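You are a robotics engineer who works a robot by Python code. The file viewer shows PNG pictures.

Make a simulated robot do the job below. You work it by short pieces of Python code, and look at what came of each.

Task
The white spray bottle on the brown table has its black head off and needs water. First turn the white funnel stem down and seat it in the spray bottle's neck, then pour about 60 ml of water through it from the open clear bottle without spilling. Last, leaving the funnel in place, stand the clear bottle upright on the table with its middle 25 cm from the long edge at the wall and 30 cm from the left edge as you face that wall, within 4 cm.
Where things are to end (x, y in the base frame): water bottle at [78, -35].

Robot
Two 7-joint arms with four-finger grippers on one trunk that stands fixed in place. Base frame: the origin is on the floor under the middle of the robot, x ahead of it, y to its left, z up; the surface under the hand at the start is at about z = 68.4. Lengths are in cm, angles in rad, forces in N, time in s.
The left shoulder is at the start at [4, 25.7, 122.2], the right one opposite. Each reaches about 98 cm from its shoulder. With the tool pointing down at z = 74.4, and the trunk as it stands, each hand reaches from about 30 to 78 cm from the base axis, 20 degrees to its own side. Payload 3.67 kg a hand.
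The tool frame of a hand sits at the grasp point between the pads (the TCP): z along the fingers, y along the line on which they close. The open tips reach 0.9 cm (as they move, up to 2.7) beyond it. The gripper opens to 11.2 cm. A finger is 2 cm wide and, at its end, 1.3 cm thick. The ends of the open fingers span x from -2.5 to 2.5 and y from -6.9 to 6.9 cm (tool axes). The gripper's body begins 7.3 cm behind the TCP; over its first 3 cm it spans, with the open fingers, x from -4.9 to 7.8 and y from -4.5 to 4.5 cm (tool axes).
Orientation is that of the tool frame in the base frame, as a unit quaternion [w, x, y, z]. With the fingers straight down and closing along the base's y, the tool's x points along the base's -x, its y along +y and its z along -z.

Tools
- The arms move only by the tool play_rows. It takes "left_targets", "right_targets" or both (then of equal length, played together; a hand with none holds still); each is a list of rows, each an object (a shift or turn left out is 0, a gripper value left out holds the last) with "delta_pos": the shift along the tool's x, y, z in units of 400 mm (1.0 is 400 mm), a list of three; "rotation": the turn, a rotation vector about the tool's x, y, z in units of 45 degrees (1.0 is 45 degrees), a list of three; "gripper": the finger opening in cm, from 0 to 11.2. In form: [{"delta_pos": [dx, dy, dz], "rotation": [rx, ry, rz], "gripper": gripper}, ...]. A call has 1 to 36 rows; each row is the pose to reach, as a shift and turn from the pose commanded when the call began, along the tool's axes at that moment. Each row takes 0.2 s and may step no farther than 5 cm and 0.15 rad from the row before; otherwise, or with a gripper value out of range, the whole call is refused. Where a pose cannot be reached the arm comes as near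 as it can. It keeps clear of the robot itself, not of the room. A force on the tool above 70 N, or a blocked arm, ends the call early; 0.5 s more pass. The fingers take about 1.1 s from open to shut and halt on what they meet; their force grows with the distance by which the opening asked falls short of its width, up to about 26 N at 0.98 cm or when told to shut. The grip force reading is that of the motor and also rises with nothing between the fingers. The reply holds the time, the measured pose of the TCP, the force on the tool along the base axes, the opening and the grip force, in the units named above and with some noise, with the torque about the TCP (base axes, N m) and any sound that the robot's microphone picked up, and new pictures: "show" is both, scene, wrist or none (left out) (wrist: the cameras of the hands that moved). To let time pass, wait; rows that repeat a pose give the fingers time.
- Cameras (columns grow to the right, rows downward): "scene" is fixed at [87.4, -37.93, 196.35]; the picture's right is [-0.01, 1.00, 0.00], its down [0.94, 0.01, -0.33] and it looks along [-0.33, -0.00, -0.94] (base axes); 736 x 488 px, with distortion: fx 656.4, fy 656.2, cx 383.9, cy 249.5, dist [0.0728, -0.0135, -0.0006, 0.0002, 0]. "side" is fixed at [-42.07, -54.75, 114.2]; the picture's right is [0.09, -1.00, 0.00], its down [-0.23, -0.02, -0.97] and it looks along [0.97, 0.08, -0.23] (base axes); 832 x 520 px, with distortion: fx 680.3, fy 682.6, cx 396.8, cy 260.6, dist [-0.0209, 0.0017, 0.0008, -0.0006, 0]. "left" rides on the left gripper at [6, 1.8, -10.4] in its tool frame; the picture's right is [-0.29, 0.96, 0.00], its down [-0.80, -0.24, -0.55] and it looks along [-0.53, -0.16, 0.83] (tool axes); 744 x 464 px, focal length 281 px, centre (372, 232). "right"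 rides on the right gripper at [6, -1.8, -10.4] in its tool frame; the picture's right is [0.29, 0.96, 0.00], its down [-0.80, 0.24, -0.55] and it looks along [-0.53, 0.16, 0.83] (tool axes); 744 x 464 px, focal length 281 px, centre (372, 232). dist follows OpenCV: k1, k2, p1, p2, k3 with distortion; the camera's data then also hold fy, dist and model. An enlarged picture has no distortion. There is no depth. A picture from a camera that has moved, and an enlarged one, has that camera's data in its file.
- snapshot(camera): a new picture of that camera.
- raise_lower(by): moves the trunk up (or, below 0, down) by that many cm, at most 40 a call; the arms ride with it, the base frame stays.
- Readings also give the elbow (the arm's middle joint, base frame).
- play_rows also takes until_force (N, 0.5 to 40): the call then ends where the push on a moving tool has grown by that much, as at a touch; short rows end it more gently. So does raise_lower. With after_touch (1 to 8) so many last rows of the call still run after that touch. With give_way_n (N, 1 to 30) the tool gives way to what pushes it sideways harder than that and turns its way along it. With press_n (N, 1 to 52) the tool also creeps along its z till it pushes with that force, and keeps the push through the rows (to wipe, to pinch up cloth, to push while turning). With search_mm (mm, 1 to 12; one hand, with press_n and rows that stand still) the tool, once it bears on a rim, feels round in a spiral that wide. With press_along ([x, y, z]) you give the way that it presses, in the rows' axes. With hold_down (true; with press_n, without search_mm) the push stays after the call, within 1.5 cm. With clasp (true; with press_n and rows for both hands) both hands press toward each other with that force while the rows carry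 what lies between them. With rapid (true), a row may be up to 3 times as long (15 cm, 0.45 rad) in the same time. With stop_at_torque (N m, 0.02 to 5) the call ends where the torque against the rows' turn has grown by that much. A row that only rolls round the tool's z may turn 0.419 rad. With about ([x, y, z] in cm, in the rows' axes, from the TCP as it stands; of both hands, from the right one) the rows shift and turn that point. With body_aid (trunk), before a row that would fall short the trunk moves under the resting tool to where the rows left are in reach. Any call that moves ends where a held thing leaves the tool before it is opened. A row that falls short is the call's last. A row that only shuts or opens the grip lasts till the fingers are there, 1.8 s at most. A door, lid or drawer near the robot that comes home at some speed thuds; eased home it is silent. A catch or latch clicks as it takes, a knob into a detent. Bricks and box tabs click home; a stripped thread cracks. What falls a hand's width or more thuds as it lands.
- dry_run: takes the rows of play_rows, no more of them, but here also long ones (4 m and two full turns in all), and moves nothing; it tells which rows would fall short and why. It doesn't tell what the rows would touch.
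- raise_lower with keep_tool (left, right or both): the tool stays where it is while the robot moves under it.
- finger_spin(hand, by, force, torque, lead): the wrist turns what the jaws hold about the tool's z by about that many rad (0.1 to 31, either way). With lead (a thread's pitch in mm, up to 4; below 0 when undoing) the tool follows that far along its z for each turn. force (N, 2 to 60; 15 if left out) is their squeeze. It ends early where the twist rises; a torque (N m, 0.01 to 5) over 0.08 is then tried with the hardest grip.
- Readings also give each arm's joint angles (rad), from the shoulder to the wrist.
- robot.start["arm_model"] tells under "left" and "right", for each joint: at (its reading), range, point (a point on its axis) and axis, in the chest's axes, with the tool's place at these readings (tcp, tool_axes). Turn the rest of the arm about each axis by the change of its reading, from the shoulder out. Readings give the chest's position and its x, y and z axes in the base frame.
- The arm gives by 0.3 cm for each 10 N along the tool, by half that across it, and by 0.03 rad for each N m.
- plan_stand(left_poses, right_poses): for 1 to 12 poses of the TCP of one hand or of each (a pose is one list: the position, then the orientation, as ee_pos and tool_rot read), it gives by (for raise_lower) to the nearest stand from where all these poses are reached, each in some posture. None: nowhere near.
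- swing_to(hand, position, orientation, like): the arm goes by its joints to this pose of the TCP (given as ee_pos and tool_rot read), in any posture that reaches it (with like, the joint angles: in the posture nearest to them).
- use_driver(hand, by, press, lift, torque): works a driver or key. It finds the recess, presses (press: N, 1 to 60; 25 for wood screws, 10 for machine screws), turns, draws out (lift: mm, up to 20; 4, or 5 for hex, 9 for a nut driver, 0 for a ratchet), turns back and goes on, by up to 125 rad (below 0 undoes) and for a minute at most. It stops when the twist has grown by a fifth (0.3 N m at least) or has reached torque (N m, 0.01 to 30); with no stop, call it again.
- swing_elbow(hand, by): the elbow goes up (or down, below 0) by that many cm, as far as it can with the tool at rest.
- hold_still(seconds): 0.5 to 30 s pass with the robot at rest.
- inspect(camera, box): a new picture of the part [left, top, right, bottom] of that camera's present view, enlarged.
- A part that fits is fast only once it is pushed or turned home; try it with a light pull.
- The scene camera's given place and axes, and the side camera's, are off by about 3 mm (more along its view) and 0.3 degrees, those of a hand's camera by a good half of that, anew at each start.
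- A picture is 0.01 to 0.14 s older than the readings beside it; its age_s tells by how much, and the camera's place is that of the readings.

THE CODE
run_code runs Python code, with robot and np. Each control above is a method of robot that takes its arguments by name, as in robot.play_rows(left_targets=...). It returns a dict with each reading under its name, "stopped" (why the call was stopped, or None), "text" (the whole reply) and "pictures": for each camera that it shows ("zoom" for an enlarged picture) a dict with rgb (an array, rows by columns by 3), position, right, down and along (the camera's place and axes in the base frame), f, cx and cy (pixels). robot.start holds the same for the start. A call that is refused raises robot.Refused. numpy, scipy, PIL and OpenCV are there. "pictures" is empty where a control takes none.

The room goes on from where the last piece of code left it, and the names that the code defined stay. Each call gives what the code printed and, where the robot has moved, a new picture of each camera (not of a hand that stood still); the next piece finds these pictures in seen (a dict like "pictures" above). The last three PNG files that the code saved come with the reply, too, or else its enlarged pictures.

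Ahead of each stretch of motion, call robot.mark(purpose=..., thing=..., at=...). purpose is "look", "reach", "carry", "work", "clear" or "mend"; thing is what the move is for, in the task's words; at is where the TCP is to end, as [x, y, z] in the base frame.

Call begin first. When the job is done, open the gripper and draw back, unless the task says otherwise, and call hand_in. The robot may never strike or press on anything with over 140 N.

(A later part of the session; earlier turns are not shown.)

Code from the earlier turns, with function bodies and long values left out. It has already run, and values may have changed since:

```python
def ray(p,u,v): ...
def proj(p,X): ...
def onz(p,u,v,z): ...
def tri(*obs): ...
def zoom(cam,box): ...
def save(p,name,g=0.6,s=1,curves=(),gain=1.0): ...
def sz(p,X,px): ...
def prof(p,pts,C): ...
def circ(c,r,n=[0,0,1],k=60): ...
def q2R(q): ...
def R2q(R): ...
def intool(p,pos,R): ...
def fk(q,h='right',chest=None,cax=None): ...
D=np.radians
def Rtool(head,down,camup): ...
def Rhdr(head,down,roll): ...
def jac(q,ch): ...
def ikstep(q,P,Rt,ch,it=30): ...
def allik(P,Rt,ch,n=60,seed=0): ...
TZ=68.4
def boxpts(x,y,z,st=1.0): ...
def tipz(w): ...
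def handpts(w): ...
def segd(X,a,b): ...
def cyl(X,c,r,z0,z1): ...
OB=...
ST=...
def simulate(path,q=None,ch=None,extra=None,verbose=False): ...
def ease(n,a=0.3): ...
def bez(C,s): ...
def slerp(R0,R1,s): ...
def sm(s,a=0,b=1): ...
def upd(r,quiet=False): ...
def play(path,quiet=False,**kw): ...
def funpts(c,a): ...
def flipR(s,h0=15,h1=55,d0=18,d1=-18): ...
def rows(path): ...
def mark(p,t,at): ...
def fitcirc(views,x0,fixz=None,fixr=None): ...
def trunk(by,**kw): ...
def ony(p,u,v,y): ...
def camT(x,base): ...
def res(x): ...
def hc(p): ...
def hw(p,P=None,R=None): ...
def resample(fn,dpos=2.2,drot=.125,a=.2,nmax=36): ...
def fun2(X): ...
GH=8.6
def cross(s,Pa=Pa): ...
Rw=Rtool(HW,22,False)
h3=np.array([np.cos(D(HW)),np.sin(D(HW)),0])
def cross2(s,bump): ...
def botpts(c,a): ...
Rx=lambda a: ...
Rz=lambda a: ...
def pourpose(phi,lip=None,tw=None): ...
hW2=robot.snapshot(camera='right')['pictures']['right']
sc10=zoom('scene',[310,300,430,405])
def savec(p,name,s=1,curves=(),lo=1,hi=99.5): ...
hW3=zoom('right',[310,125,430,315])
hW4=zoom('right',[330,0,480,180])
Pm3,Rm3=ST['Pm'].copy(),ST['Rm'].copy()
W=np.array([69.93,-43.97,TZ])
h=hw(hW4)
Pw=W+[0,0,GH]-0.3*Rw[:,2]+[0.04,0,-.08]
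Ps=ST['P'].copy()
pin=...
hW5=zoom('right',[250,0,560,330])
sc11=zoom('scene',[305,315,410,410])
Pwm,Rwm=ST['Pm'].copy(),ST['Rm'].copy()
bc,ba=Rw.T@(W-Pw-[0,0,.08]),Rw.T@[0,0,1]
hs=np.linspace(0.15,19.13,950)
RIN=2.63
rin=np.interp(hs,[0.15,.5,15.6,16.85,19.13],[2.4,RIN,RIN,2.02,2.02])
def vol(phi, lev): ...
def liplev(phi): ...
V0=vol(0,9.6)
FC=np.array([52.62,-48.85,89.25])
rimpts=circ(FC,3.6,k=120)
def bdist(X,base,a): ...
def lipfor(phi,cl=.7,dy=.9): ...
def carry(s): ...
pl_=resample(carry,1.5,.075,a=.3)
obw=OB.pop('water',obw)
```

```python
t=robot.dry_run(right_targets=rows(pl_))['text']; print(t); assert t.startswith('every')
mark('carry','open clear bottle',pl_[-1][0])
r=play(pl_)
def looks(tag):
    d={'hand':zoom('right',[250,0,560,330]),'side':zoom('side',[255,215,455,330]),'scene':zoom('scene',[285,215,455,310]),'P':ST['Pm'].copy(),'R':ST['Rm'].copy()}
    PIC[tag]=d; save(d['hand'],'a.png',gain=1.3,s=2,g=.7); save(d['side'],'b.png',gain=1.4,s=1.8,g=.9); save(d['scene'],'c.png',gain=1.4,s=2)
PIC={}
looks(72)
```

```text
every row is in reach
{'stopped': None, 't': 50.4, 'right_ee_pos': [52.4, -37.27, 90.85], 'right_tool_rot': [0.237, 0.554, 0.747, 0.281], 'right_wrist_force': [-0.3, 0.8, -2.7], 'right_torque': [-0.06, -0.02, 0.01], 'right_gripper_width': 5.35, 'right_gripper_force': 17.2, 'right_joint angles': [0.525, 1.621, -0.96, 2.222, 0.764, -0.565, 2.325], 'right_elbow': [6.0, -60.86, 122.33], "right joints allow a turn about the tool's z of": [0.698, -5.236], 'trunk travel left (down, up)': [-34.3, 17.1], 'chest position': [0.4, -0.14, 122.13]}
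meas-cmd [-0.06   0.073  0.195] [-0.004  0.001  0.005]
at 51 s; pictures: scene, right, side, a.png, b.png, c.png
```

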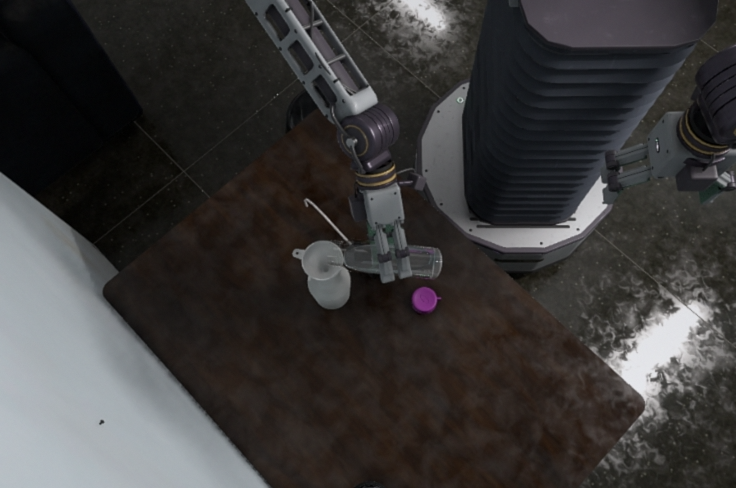

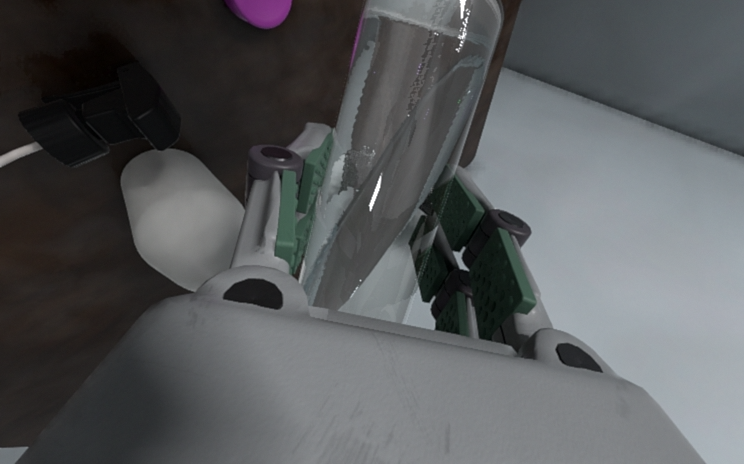

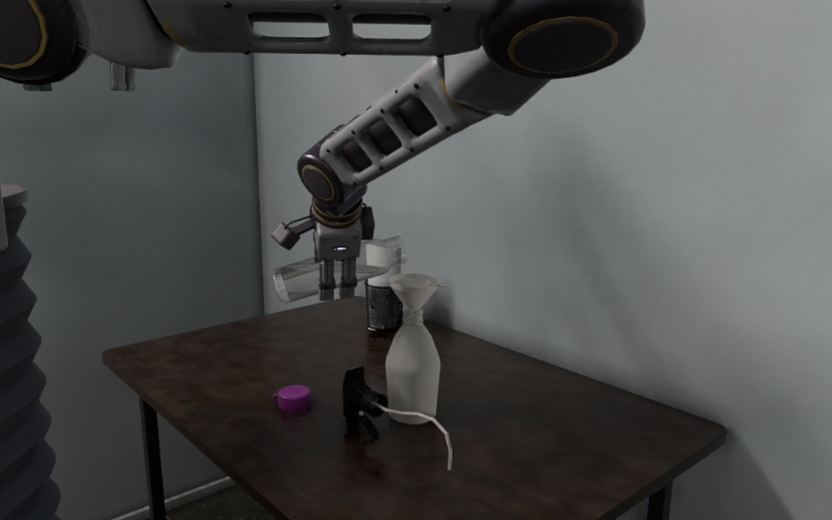

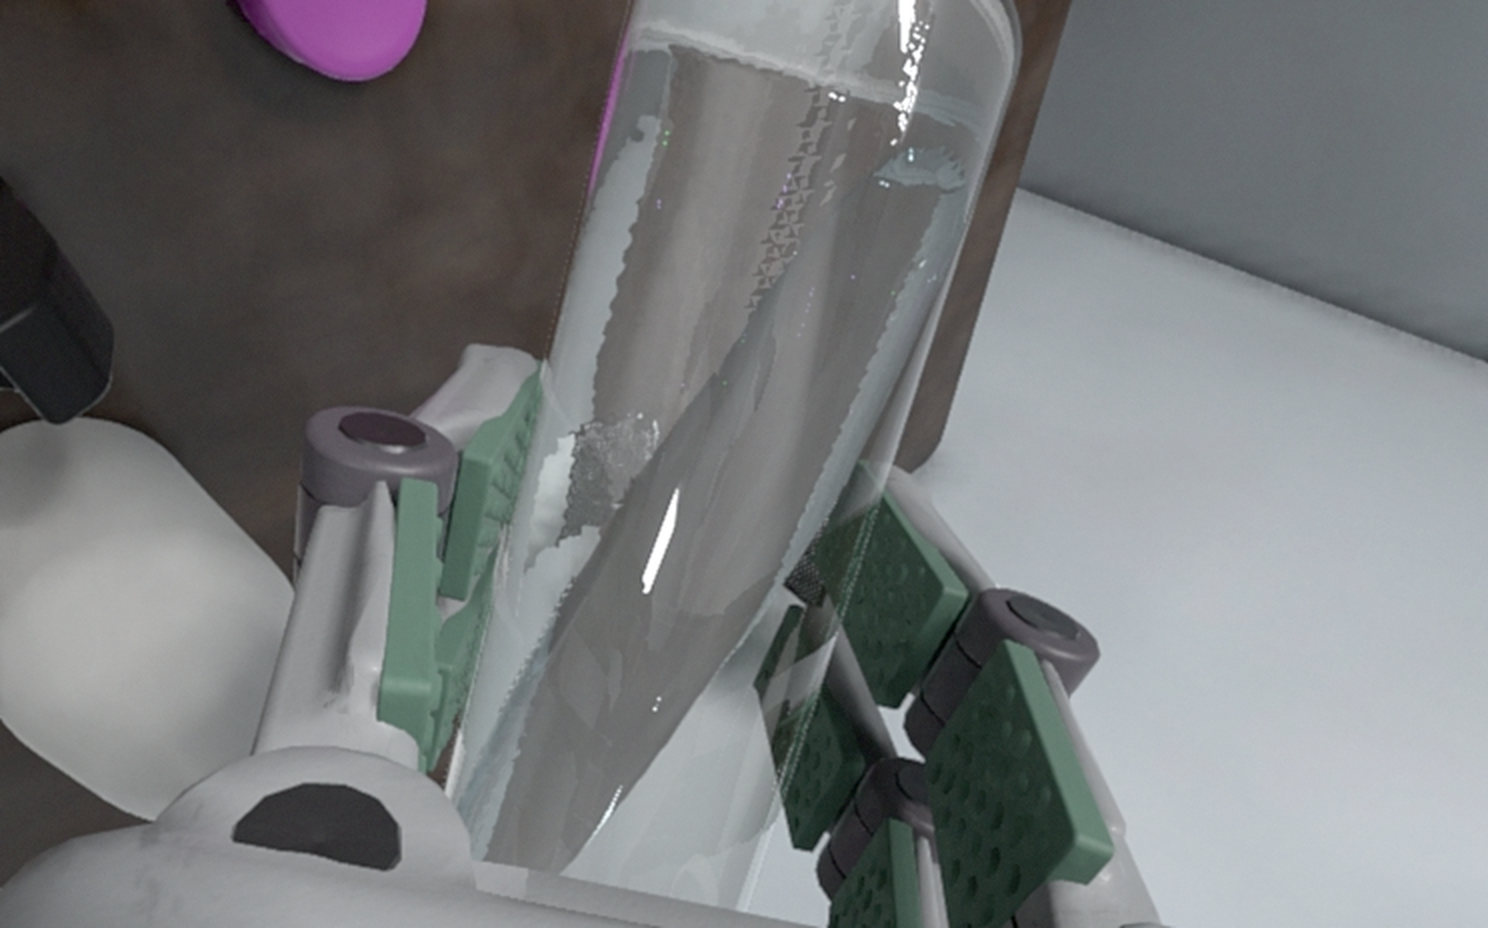

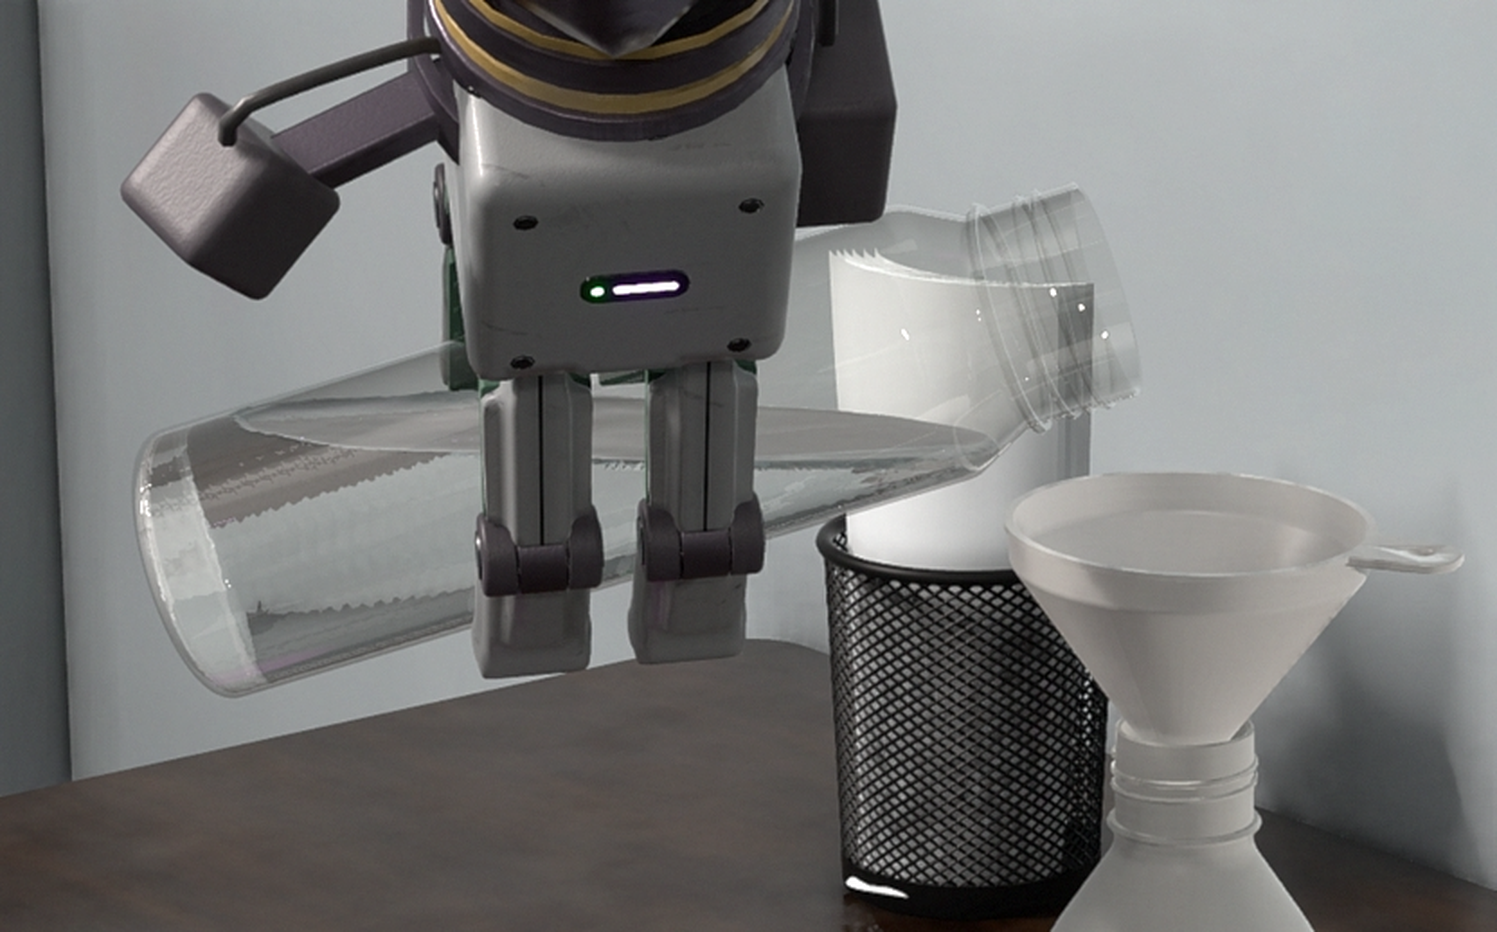

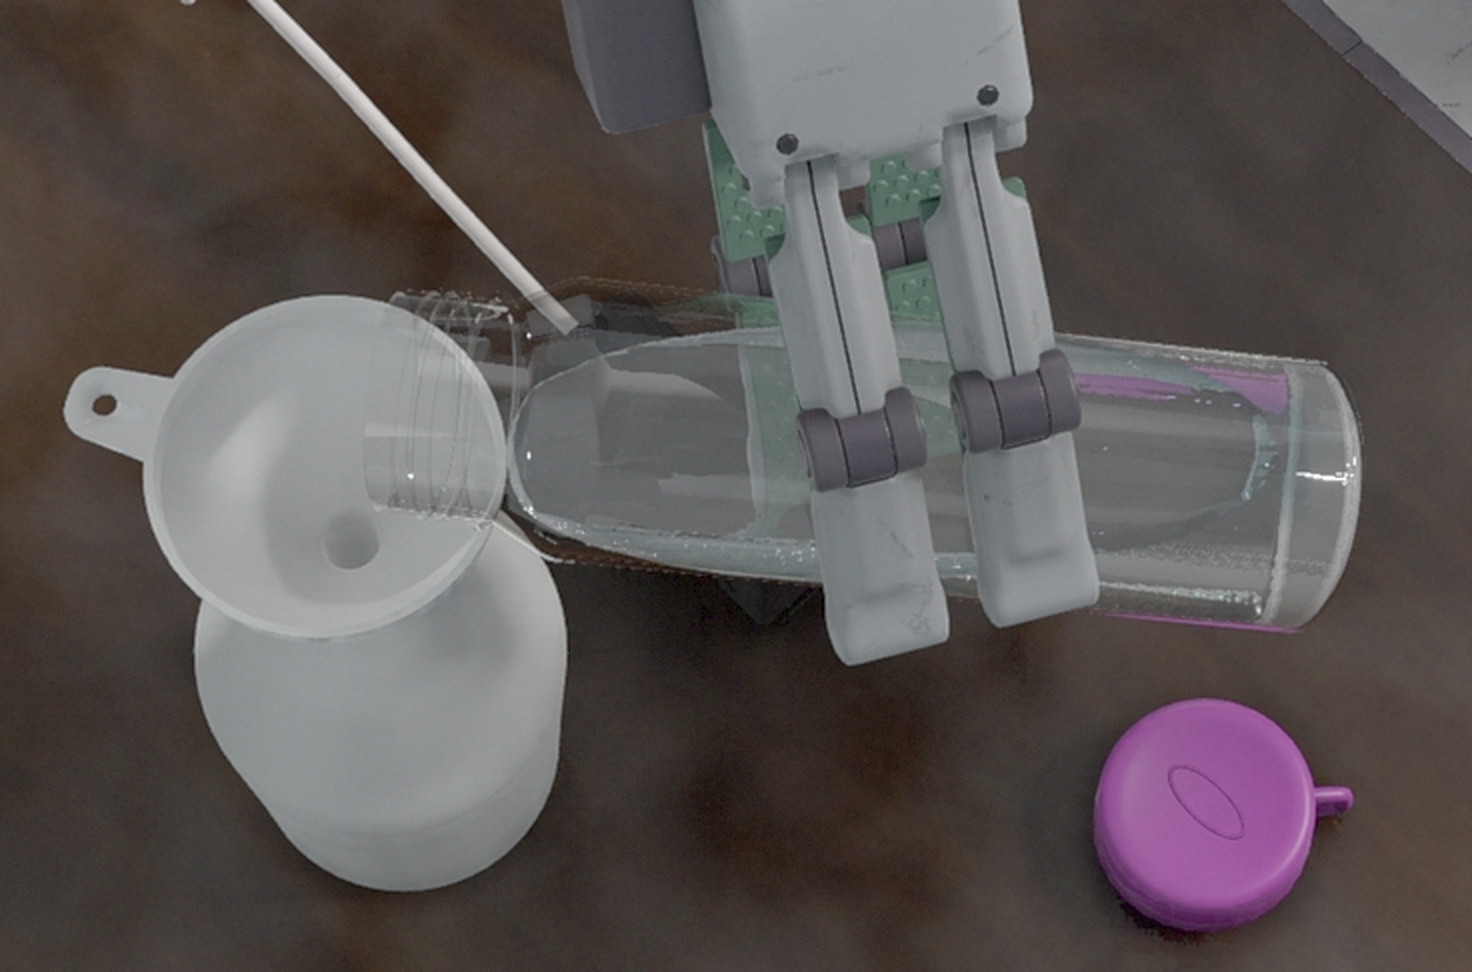

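```python
mark('work','pour water through the funnel',pourpose(82.3,lipfor(82.3))[0])
r=robot.hold_still(seconds=3); upd(r); w0=r['right_mean force'] if 'right_mean force' in r else r['right_wrist_force']; print(r.get('left_mean force'))
def bpose(P=None,R=None):
    P=ST['P'] if P is None else P;R=ST['R'] if R is None else R;return P+R@bc,R@ba
from scipy.optimize import brentq
def surf(base,a,V):
    phi=np.degrees(np.arccos(a[2])); lev=brentq(lambda l:vol(phi,l)-V,-5,20)
    up=np.array([0,0,1.])-a*a[2];up/=np.linalg.norm(up);sd=np.cross(a,up);pts=[]
    for hh,rr in zip(hs[::10],rin[::10]):
        u=(lev-hh*a[2])/up[2]
        if abs(u)<rr:
            for s in(1,-1): pts.append(base+hh*a+u*up+s*np.sqrt(rr*rr-u*u)*sd)
    return np.array(pts),lev
def outline(base,a): return [circ(base+19.13*a,2.12,a),circ(base+15.6*a,2.71,a),circ(base+.45*a,2.71,a)]
looks(72)
base,a=bpose(); print(base,a,np.degrees(np.arccos((ST['Rm']@Rwm.T)[2,2])))
OFFS={'side':np.array([-.15,-.3,0.]),'scene':np.array([-.25,0,0.])}
for cam,nm,s in(('side','b.png',1.8),('scene','c.png',2)):
    o_=OFFS[cam]; save(PIC[72][cam],nm,gain=1.4,s=s,g=.9,curves=[c+o_ for c in outline(base,a)+[surf(base,a,V0)[0],circ(FC,3.6)]])
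save(hw(PIC[72]['hand'],ST['P'],ST['R']),'a.png',gain=1.3,s=2,g=.7,curves=outline(base,a)+[surf(base,a,V0)[0]])
```

```text
{'stopped': None, 't': 53.9, 'right_ee_pos': [52.42, -37.27, 90.87], 'right_tool_rot': [0.238, 0.553, 0.747, 0.282], 'right_wrist_force': [-0.1, 0.3, -3.1], 'right_mean force': [0.01, 0.06, -2.29], 'right_torque': [-0.06, 0.0, -0.01], 'right_gripper_width': 5.35, 'right_gripper_force': 17.1, 'right_joint angles': [0.525, 1.621, -0.96, 2.222, 0.763, -0.565, 2.325], 'right_elbow': [5.99, -60.61, 122.43], 'trunk travel left (down, up)': [-34.3, 17.1], 'chest position': [0.4, -0.14, 122.13]}
meas-cmd [-0.04   0.073  0.215] [-0.004 -0.002  0.006]
[0.07, 0.04, 0.13]
[ 52.62  -29.117  87.779] [ 0.    -0.951  0.309] 71.6021499866701
at 54 s; pictures: scene, side, b.png, c.png, a.png
```

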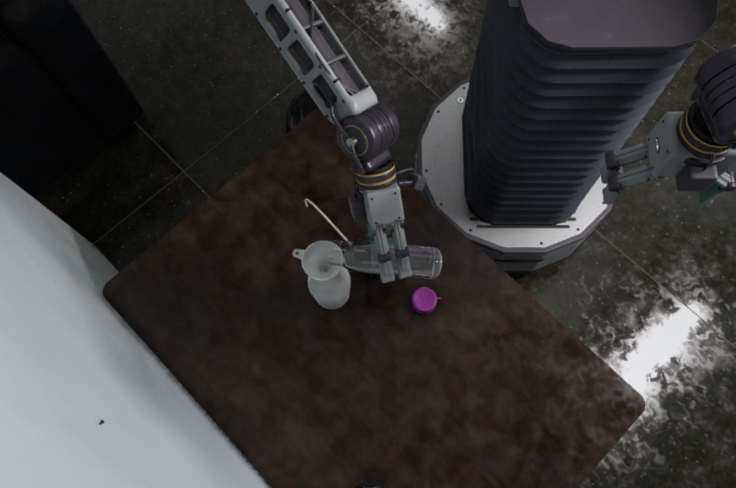

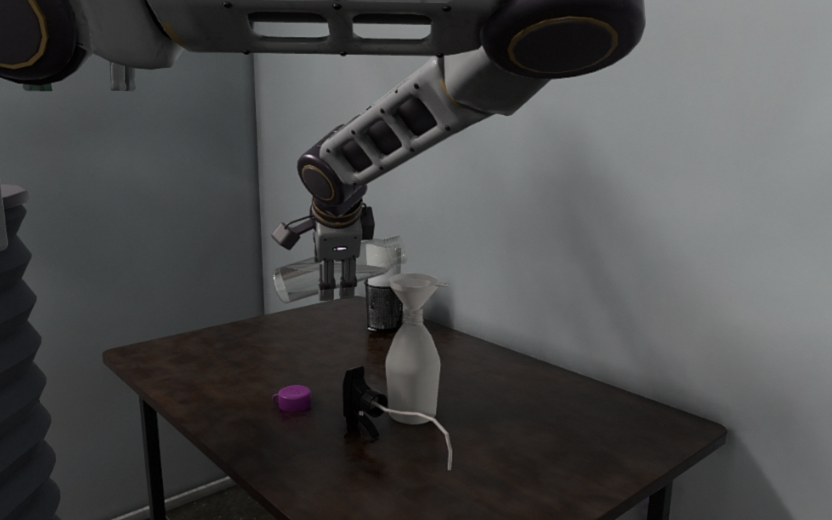

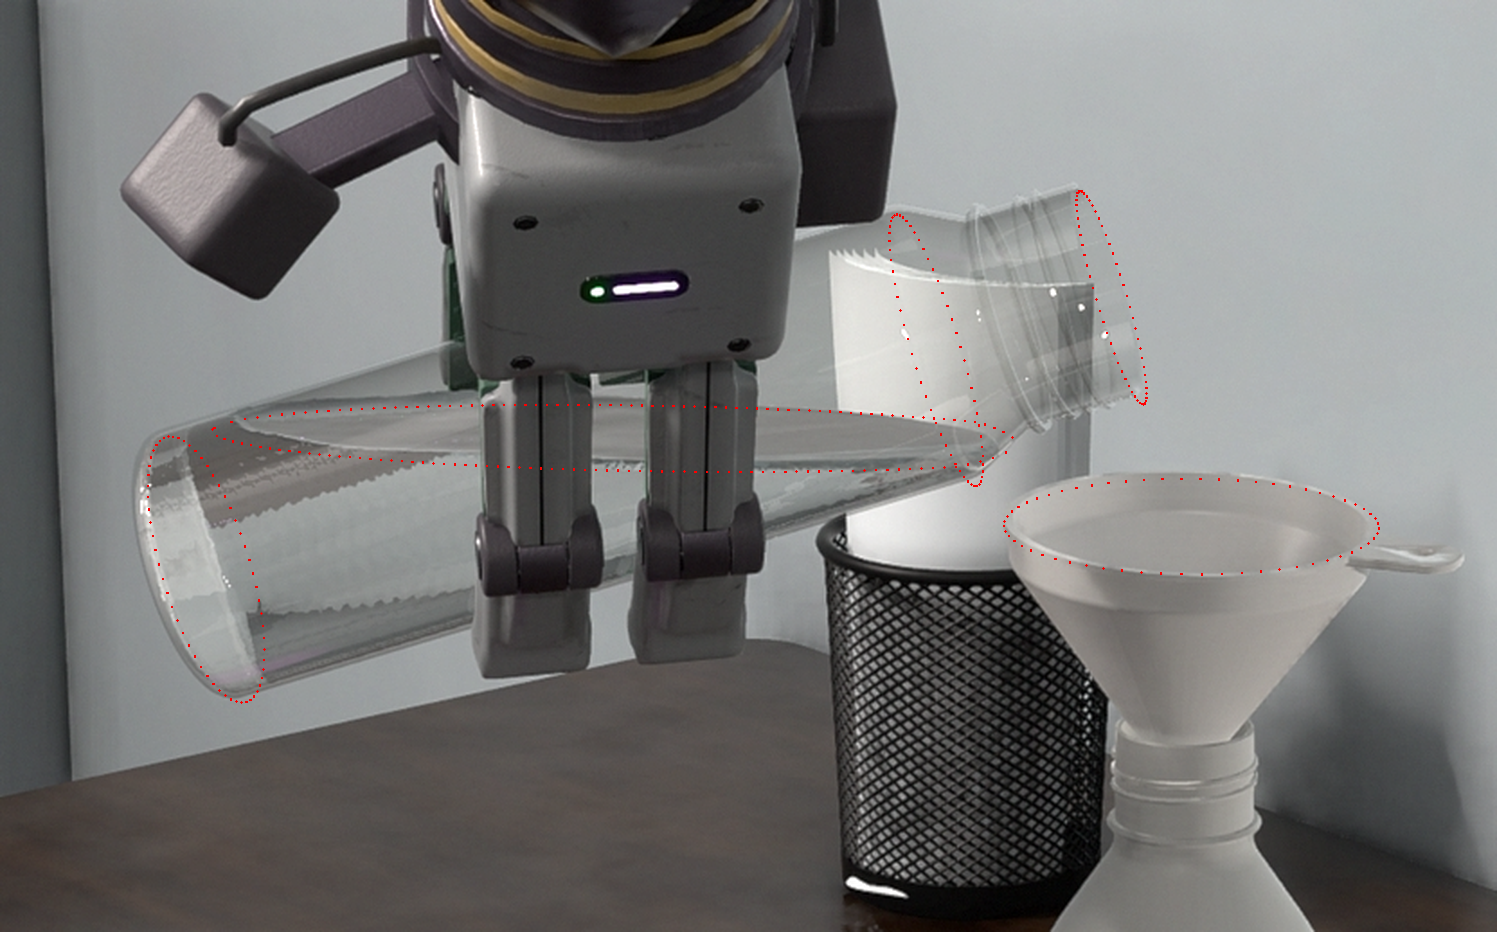

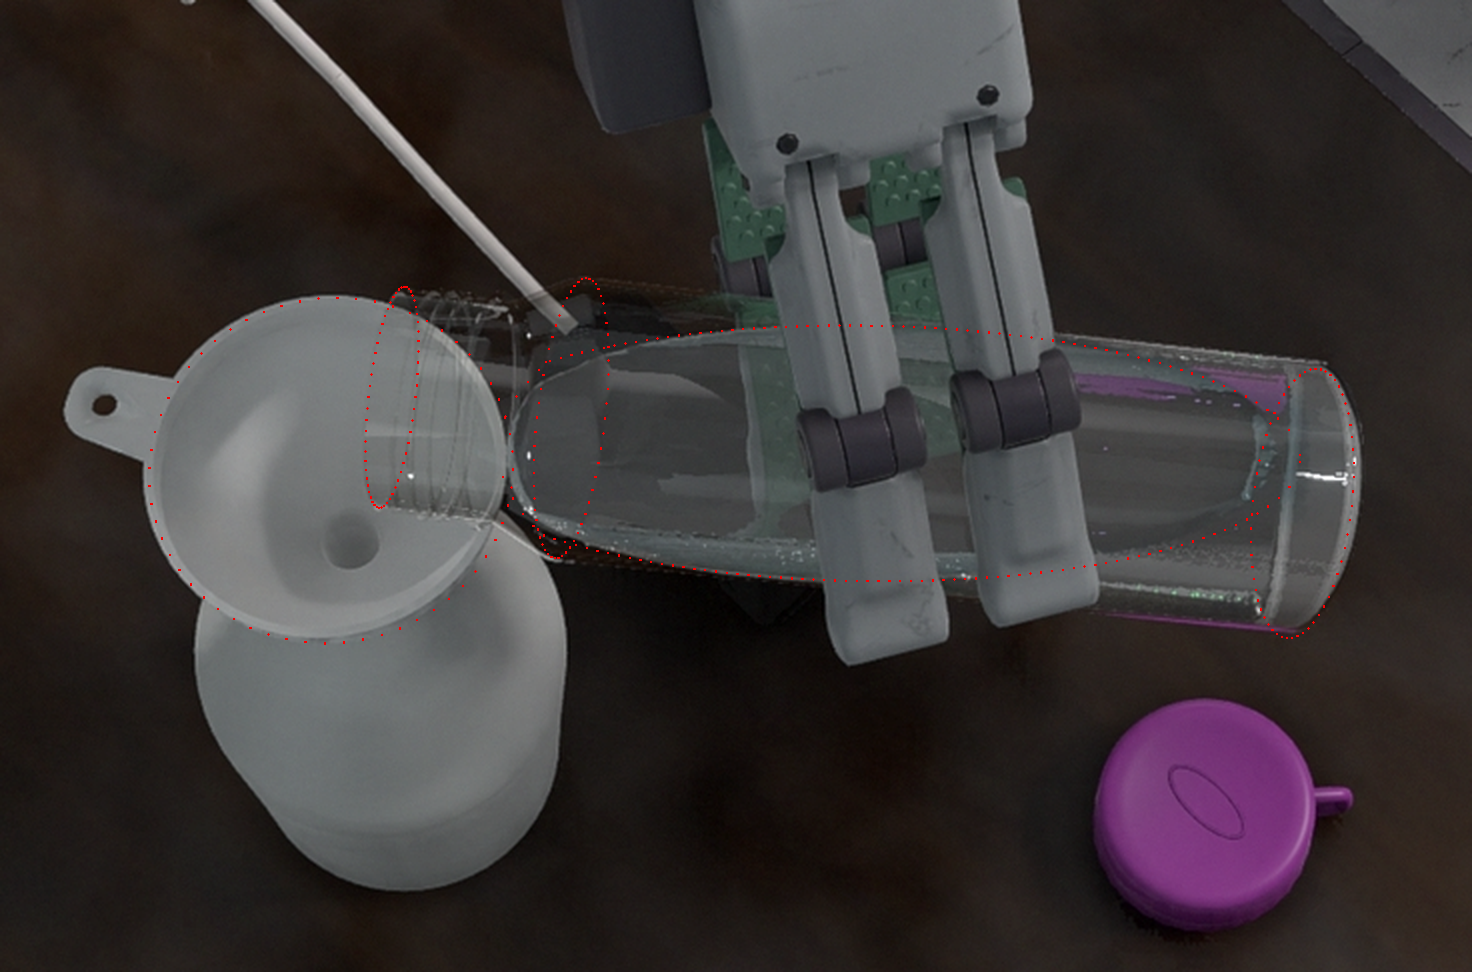

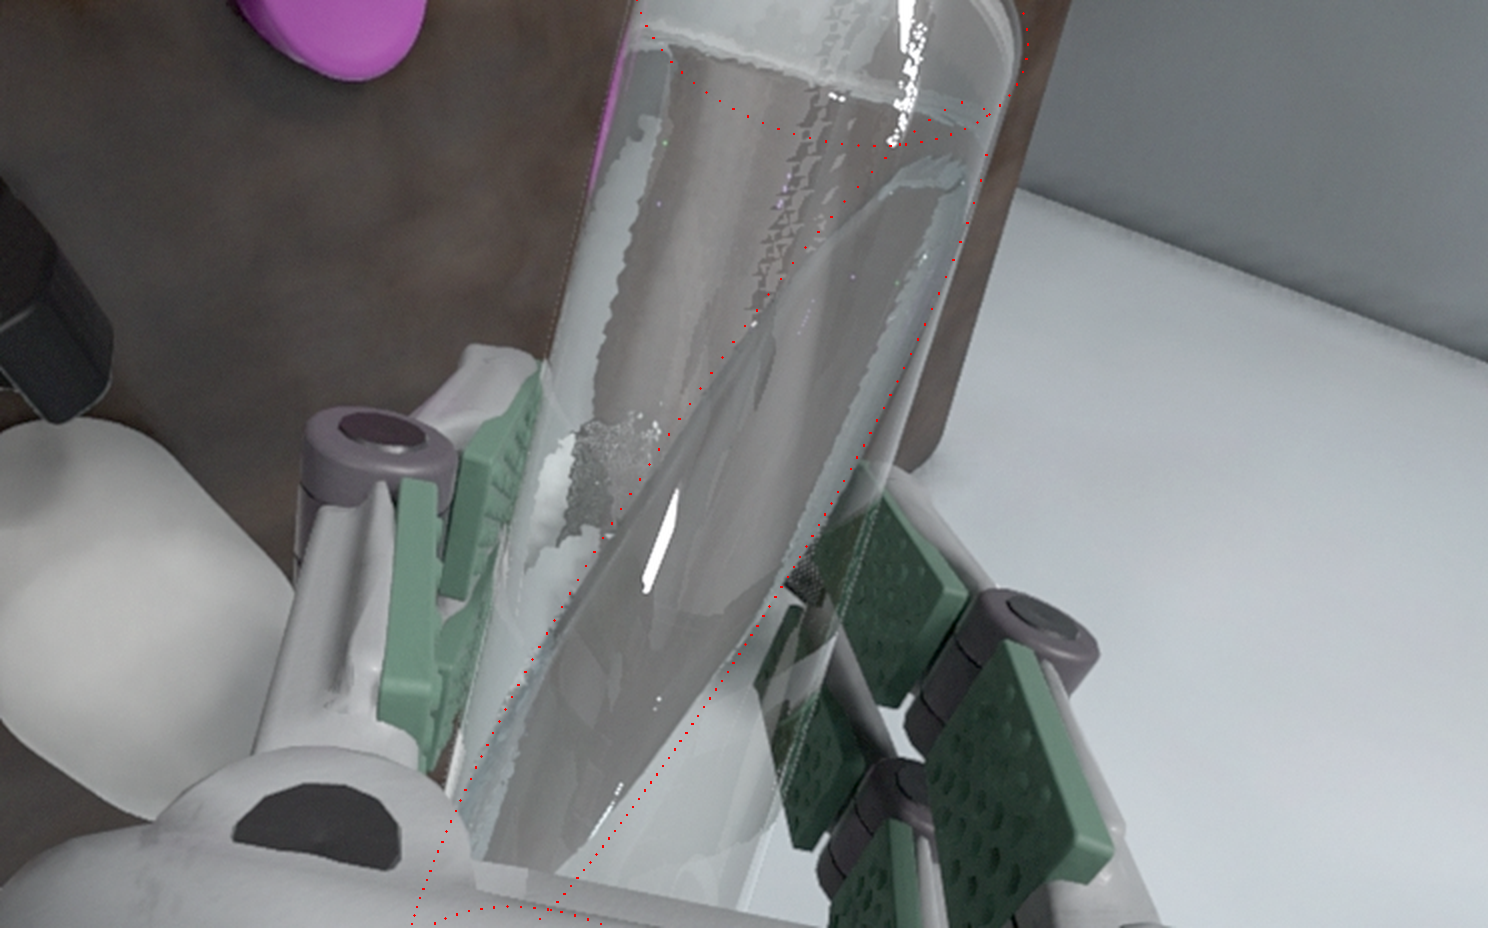

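```python
def lipf(phi): return lipfor(phi,.9-.25*sm(phi,72,78),.9-.4*sm(phi,72,77))
PH=np.arange(66,88,1.); LP=np.array([lipf(p) for p in PH])
def pp_(phi): return (*pourpose(phi,np.array([np.interp(phi,PH,LP[:,i]) for i in range(3)]),0),4.7)
ang=[72.2,72.6,73.2,73.9,74.6,75.3,75.9,76.45,76.95,77.4,77.8,78.15,78.5,78.82,79.12,79.42,79.72,80.0,80.28,80.55,80.8,81.0]
p=[pp_(x) for x in ang]; simulate(p[3::6],extra=botpts(bc,ba))
r=play(p)
s1_=zoom('side',[355,230,455,320]); s2_=zoom('scene',[288,228,378,300])
r=robot.hold_still(seconds=1.5); upd(r)
s3_=zoom('side',[355,230,455,320])
save(s1_,'a.png',gain=1.4,s=1.6,g=.9); save(s2_,'b.png',gain=1.3,s=1.6,g=.9); save(s3_,'c.png',gain=1.4,s=1.6,g=.9)
```

```text
{'table': (17.37, 0), 'wall': (31.28, 3), 'spray': (5.25, 2), 'holder': (30.74, 0), 'head': (9.7, 0), 'funnel': (0.52, 2), 'cap': (14.77, 0)} q [ 0.514  1.656 -0.96   2.163  1.011 -0.393  2.2  ] elbow [  5.384 -60.828 123.426]
{'stopped': None, 't': 58.6, 'right_ee_pos': [52.49, -37.88, 91.82], 'right_tool_rot': [0.192, 0.571, 0.722, 0.341], 'right_wrist_force': [0.8, 0.1, -2.2], 'right_torque': [-0.02, 0.0, -0.01], 'right_gripper_width': 5.35, 'right_gripper_force': 17.6, 'right_joint angles': [0.515, 1.677, -0.962, 2.185, 0.997, -0.384, 2.22], 'right_elbow': [4.96, -60.78, 124.2], "right joints allow a turn about the tool's z of": [0.698, -6.283], 'trunk travel left (down, up)': [-34.3, 17.1], 'chest position': [0.4, -0.15, 122.13]}
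meas-cmd [ 0.03  -0.168  0.193] [ 0.    -0.001  0.005]
{'stopped': None, 't': 61.2, 'right_ee_pos': [52.49, -37.87, 91.82], 'right_tool_rot': [0.192, 0.571, 0.722, 0.341], 'right_wrist_force': [0.4, -0.2, -1.9], 'right_mean force': [0.02, -0.12, -2.42], 'right_torque': [-0.02, 0.04, 0.02], 'right_gripper_width': 5.35, 'right_gripper_force': 17.2, 'right_joint angles': [0.515, 1.677, -0.962, 2.185, 0.997, -0.384, 2.22], 'right_elbow': [4.96, -60.78, 124.2], 'trunk travel left (down, up)': [-34.3, 17.1], 'chest position': [0.4, -0.14, 122.13]}
meas-cmd [ 0.03  -0.158  0.193] [ 0.    -0.001  0.005]
at 62 s; pictures: scene, right, side, a.png, b.png, c.png
```

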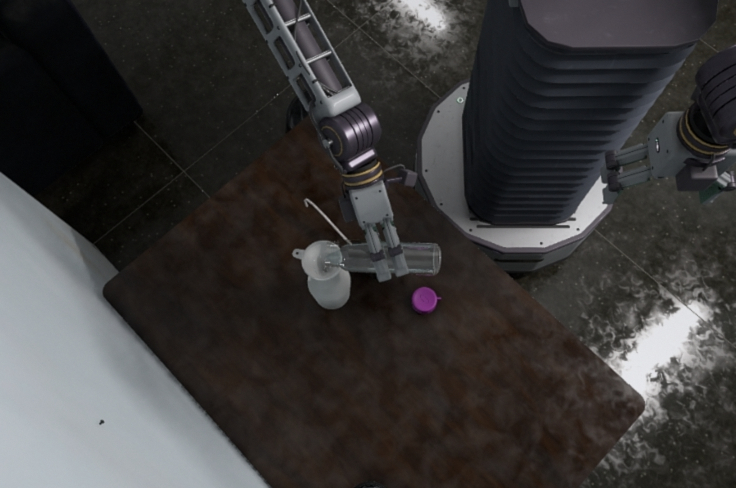

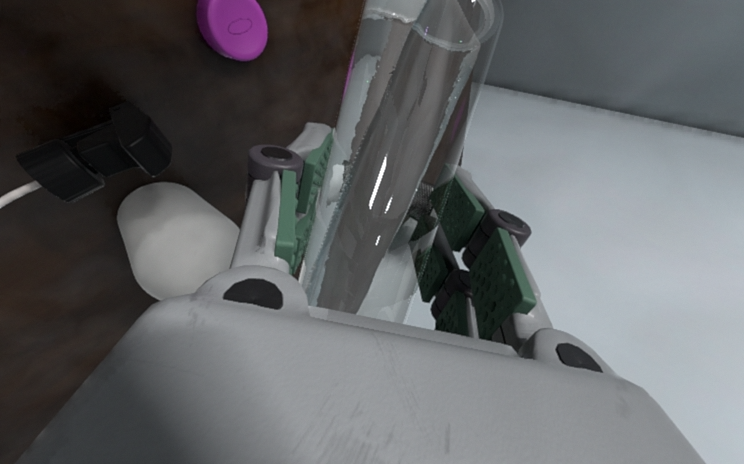

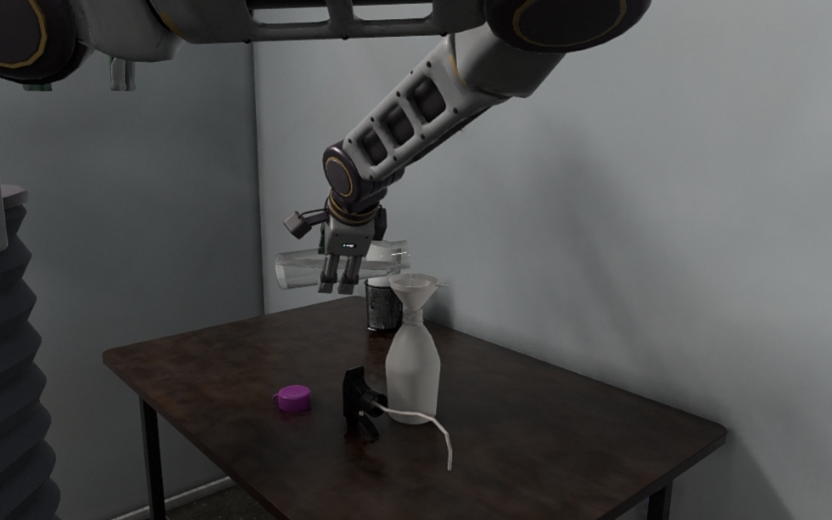

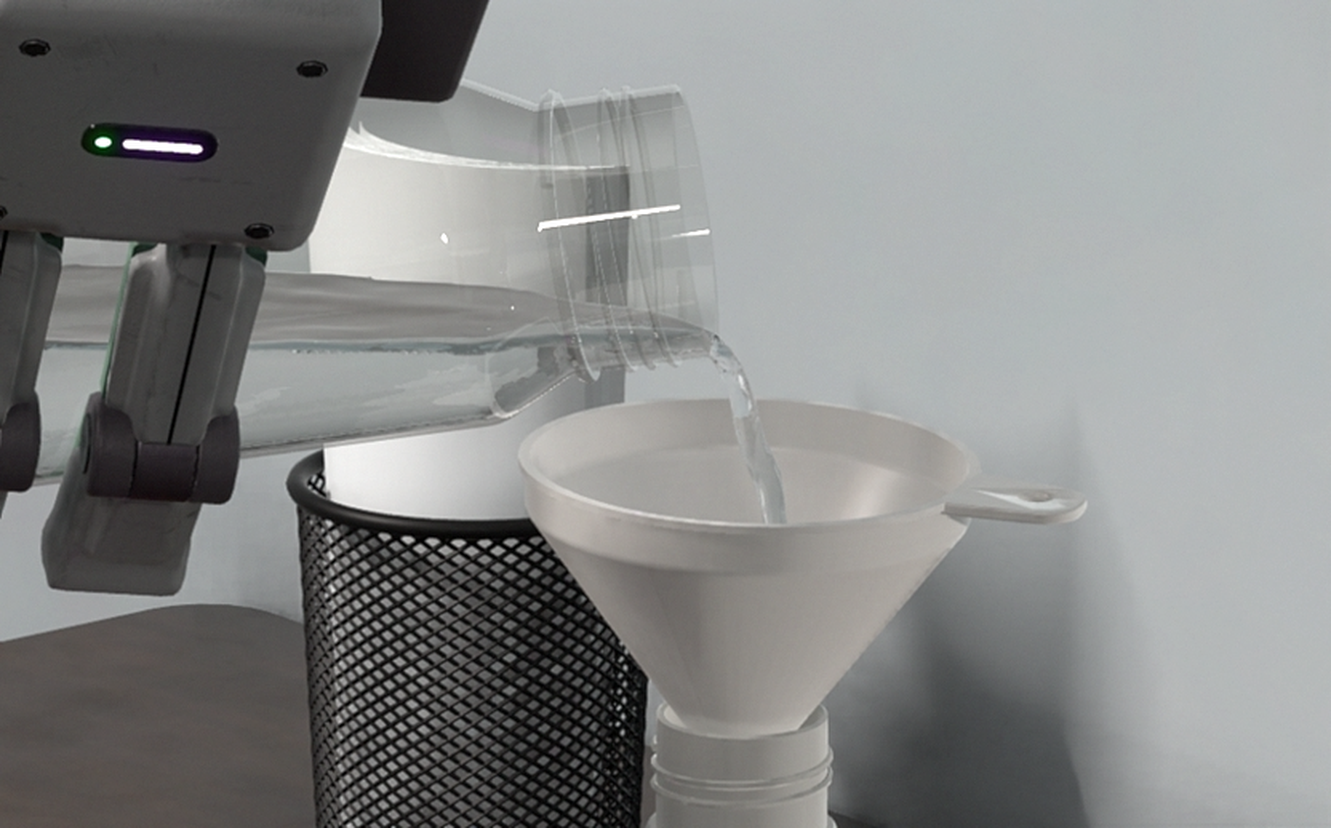

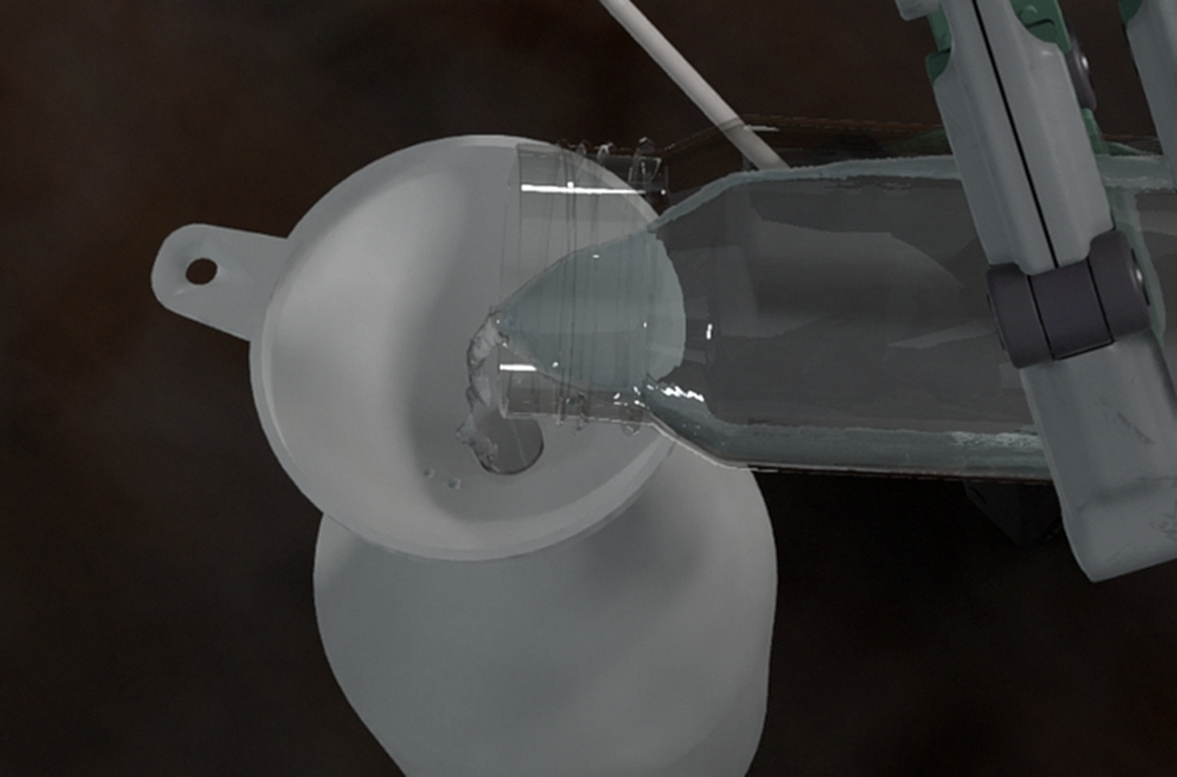

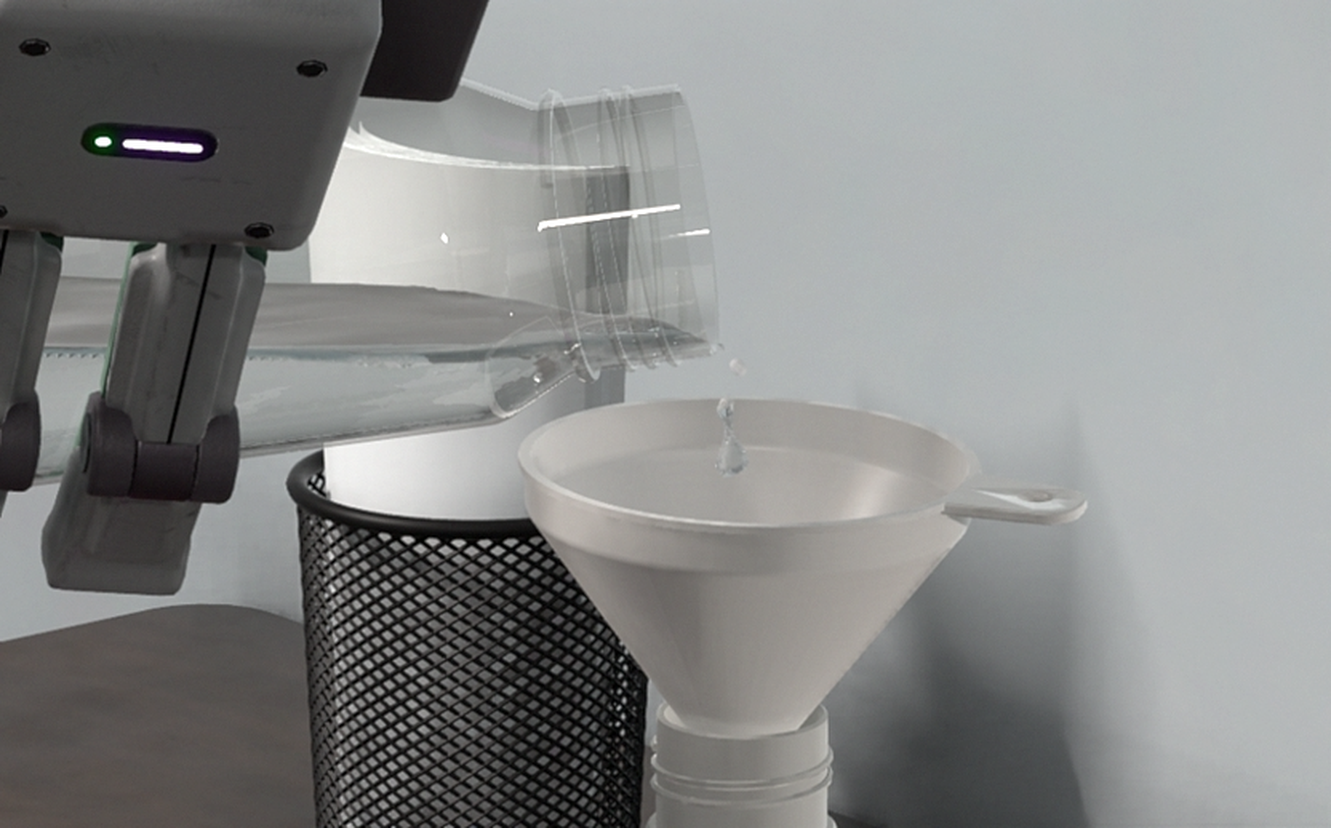

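```python
looks(81)
PIC[81]['Pc'],PIC[81]['Rc']=ST['P'].copy(),ST['R'].copy(); PIC[72]['Pc'],PIC[72]['Rc']=pl_[-1][0],pl_[-1][1]
print(np.degrees(np.arccos((ST['Rm']@Rwm.T)[2,2])))
def camR(p): return np.c_[p['right'],p['down'],p['along']]
for k in (72,81): print(k,np.degrees(np.arccos((camR(PIC[k]['hand'])@camR(hW5).T)[2,2])))
```

```text
80.87480297028233
72 71.70511717814821
81 80.88958168160677
at 67 s; pictures: a.png, b.png, c.png
```

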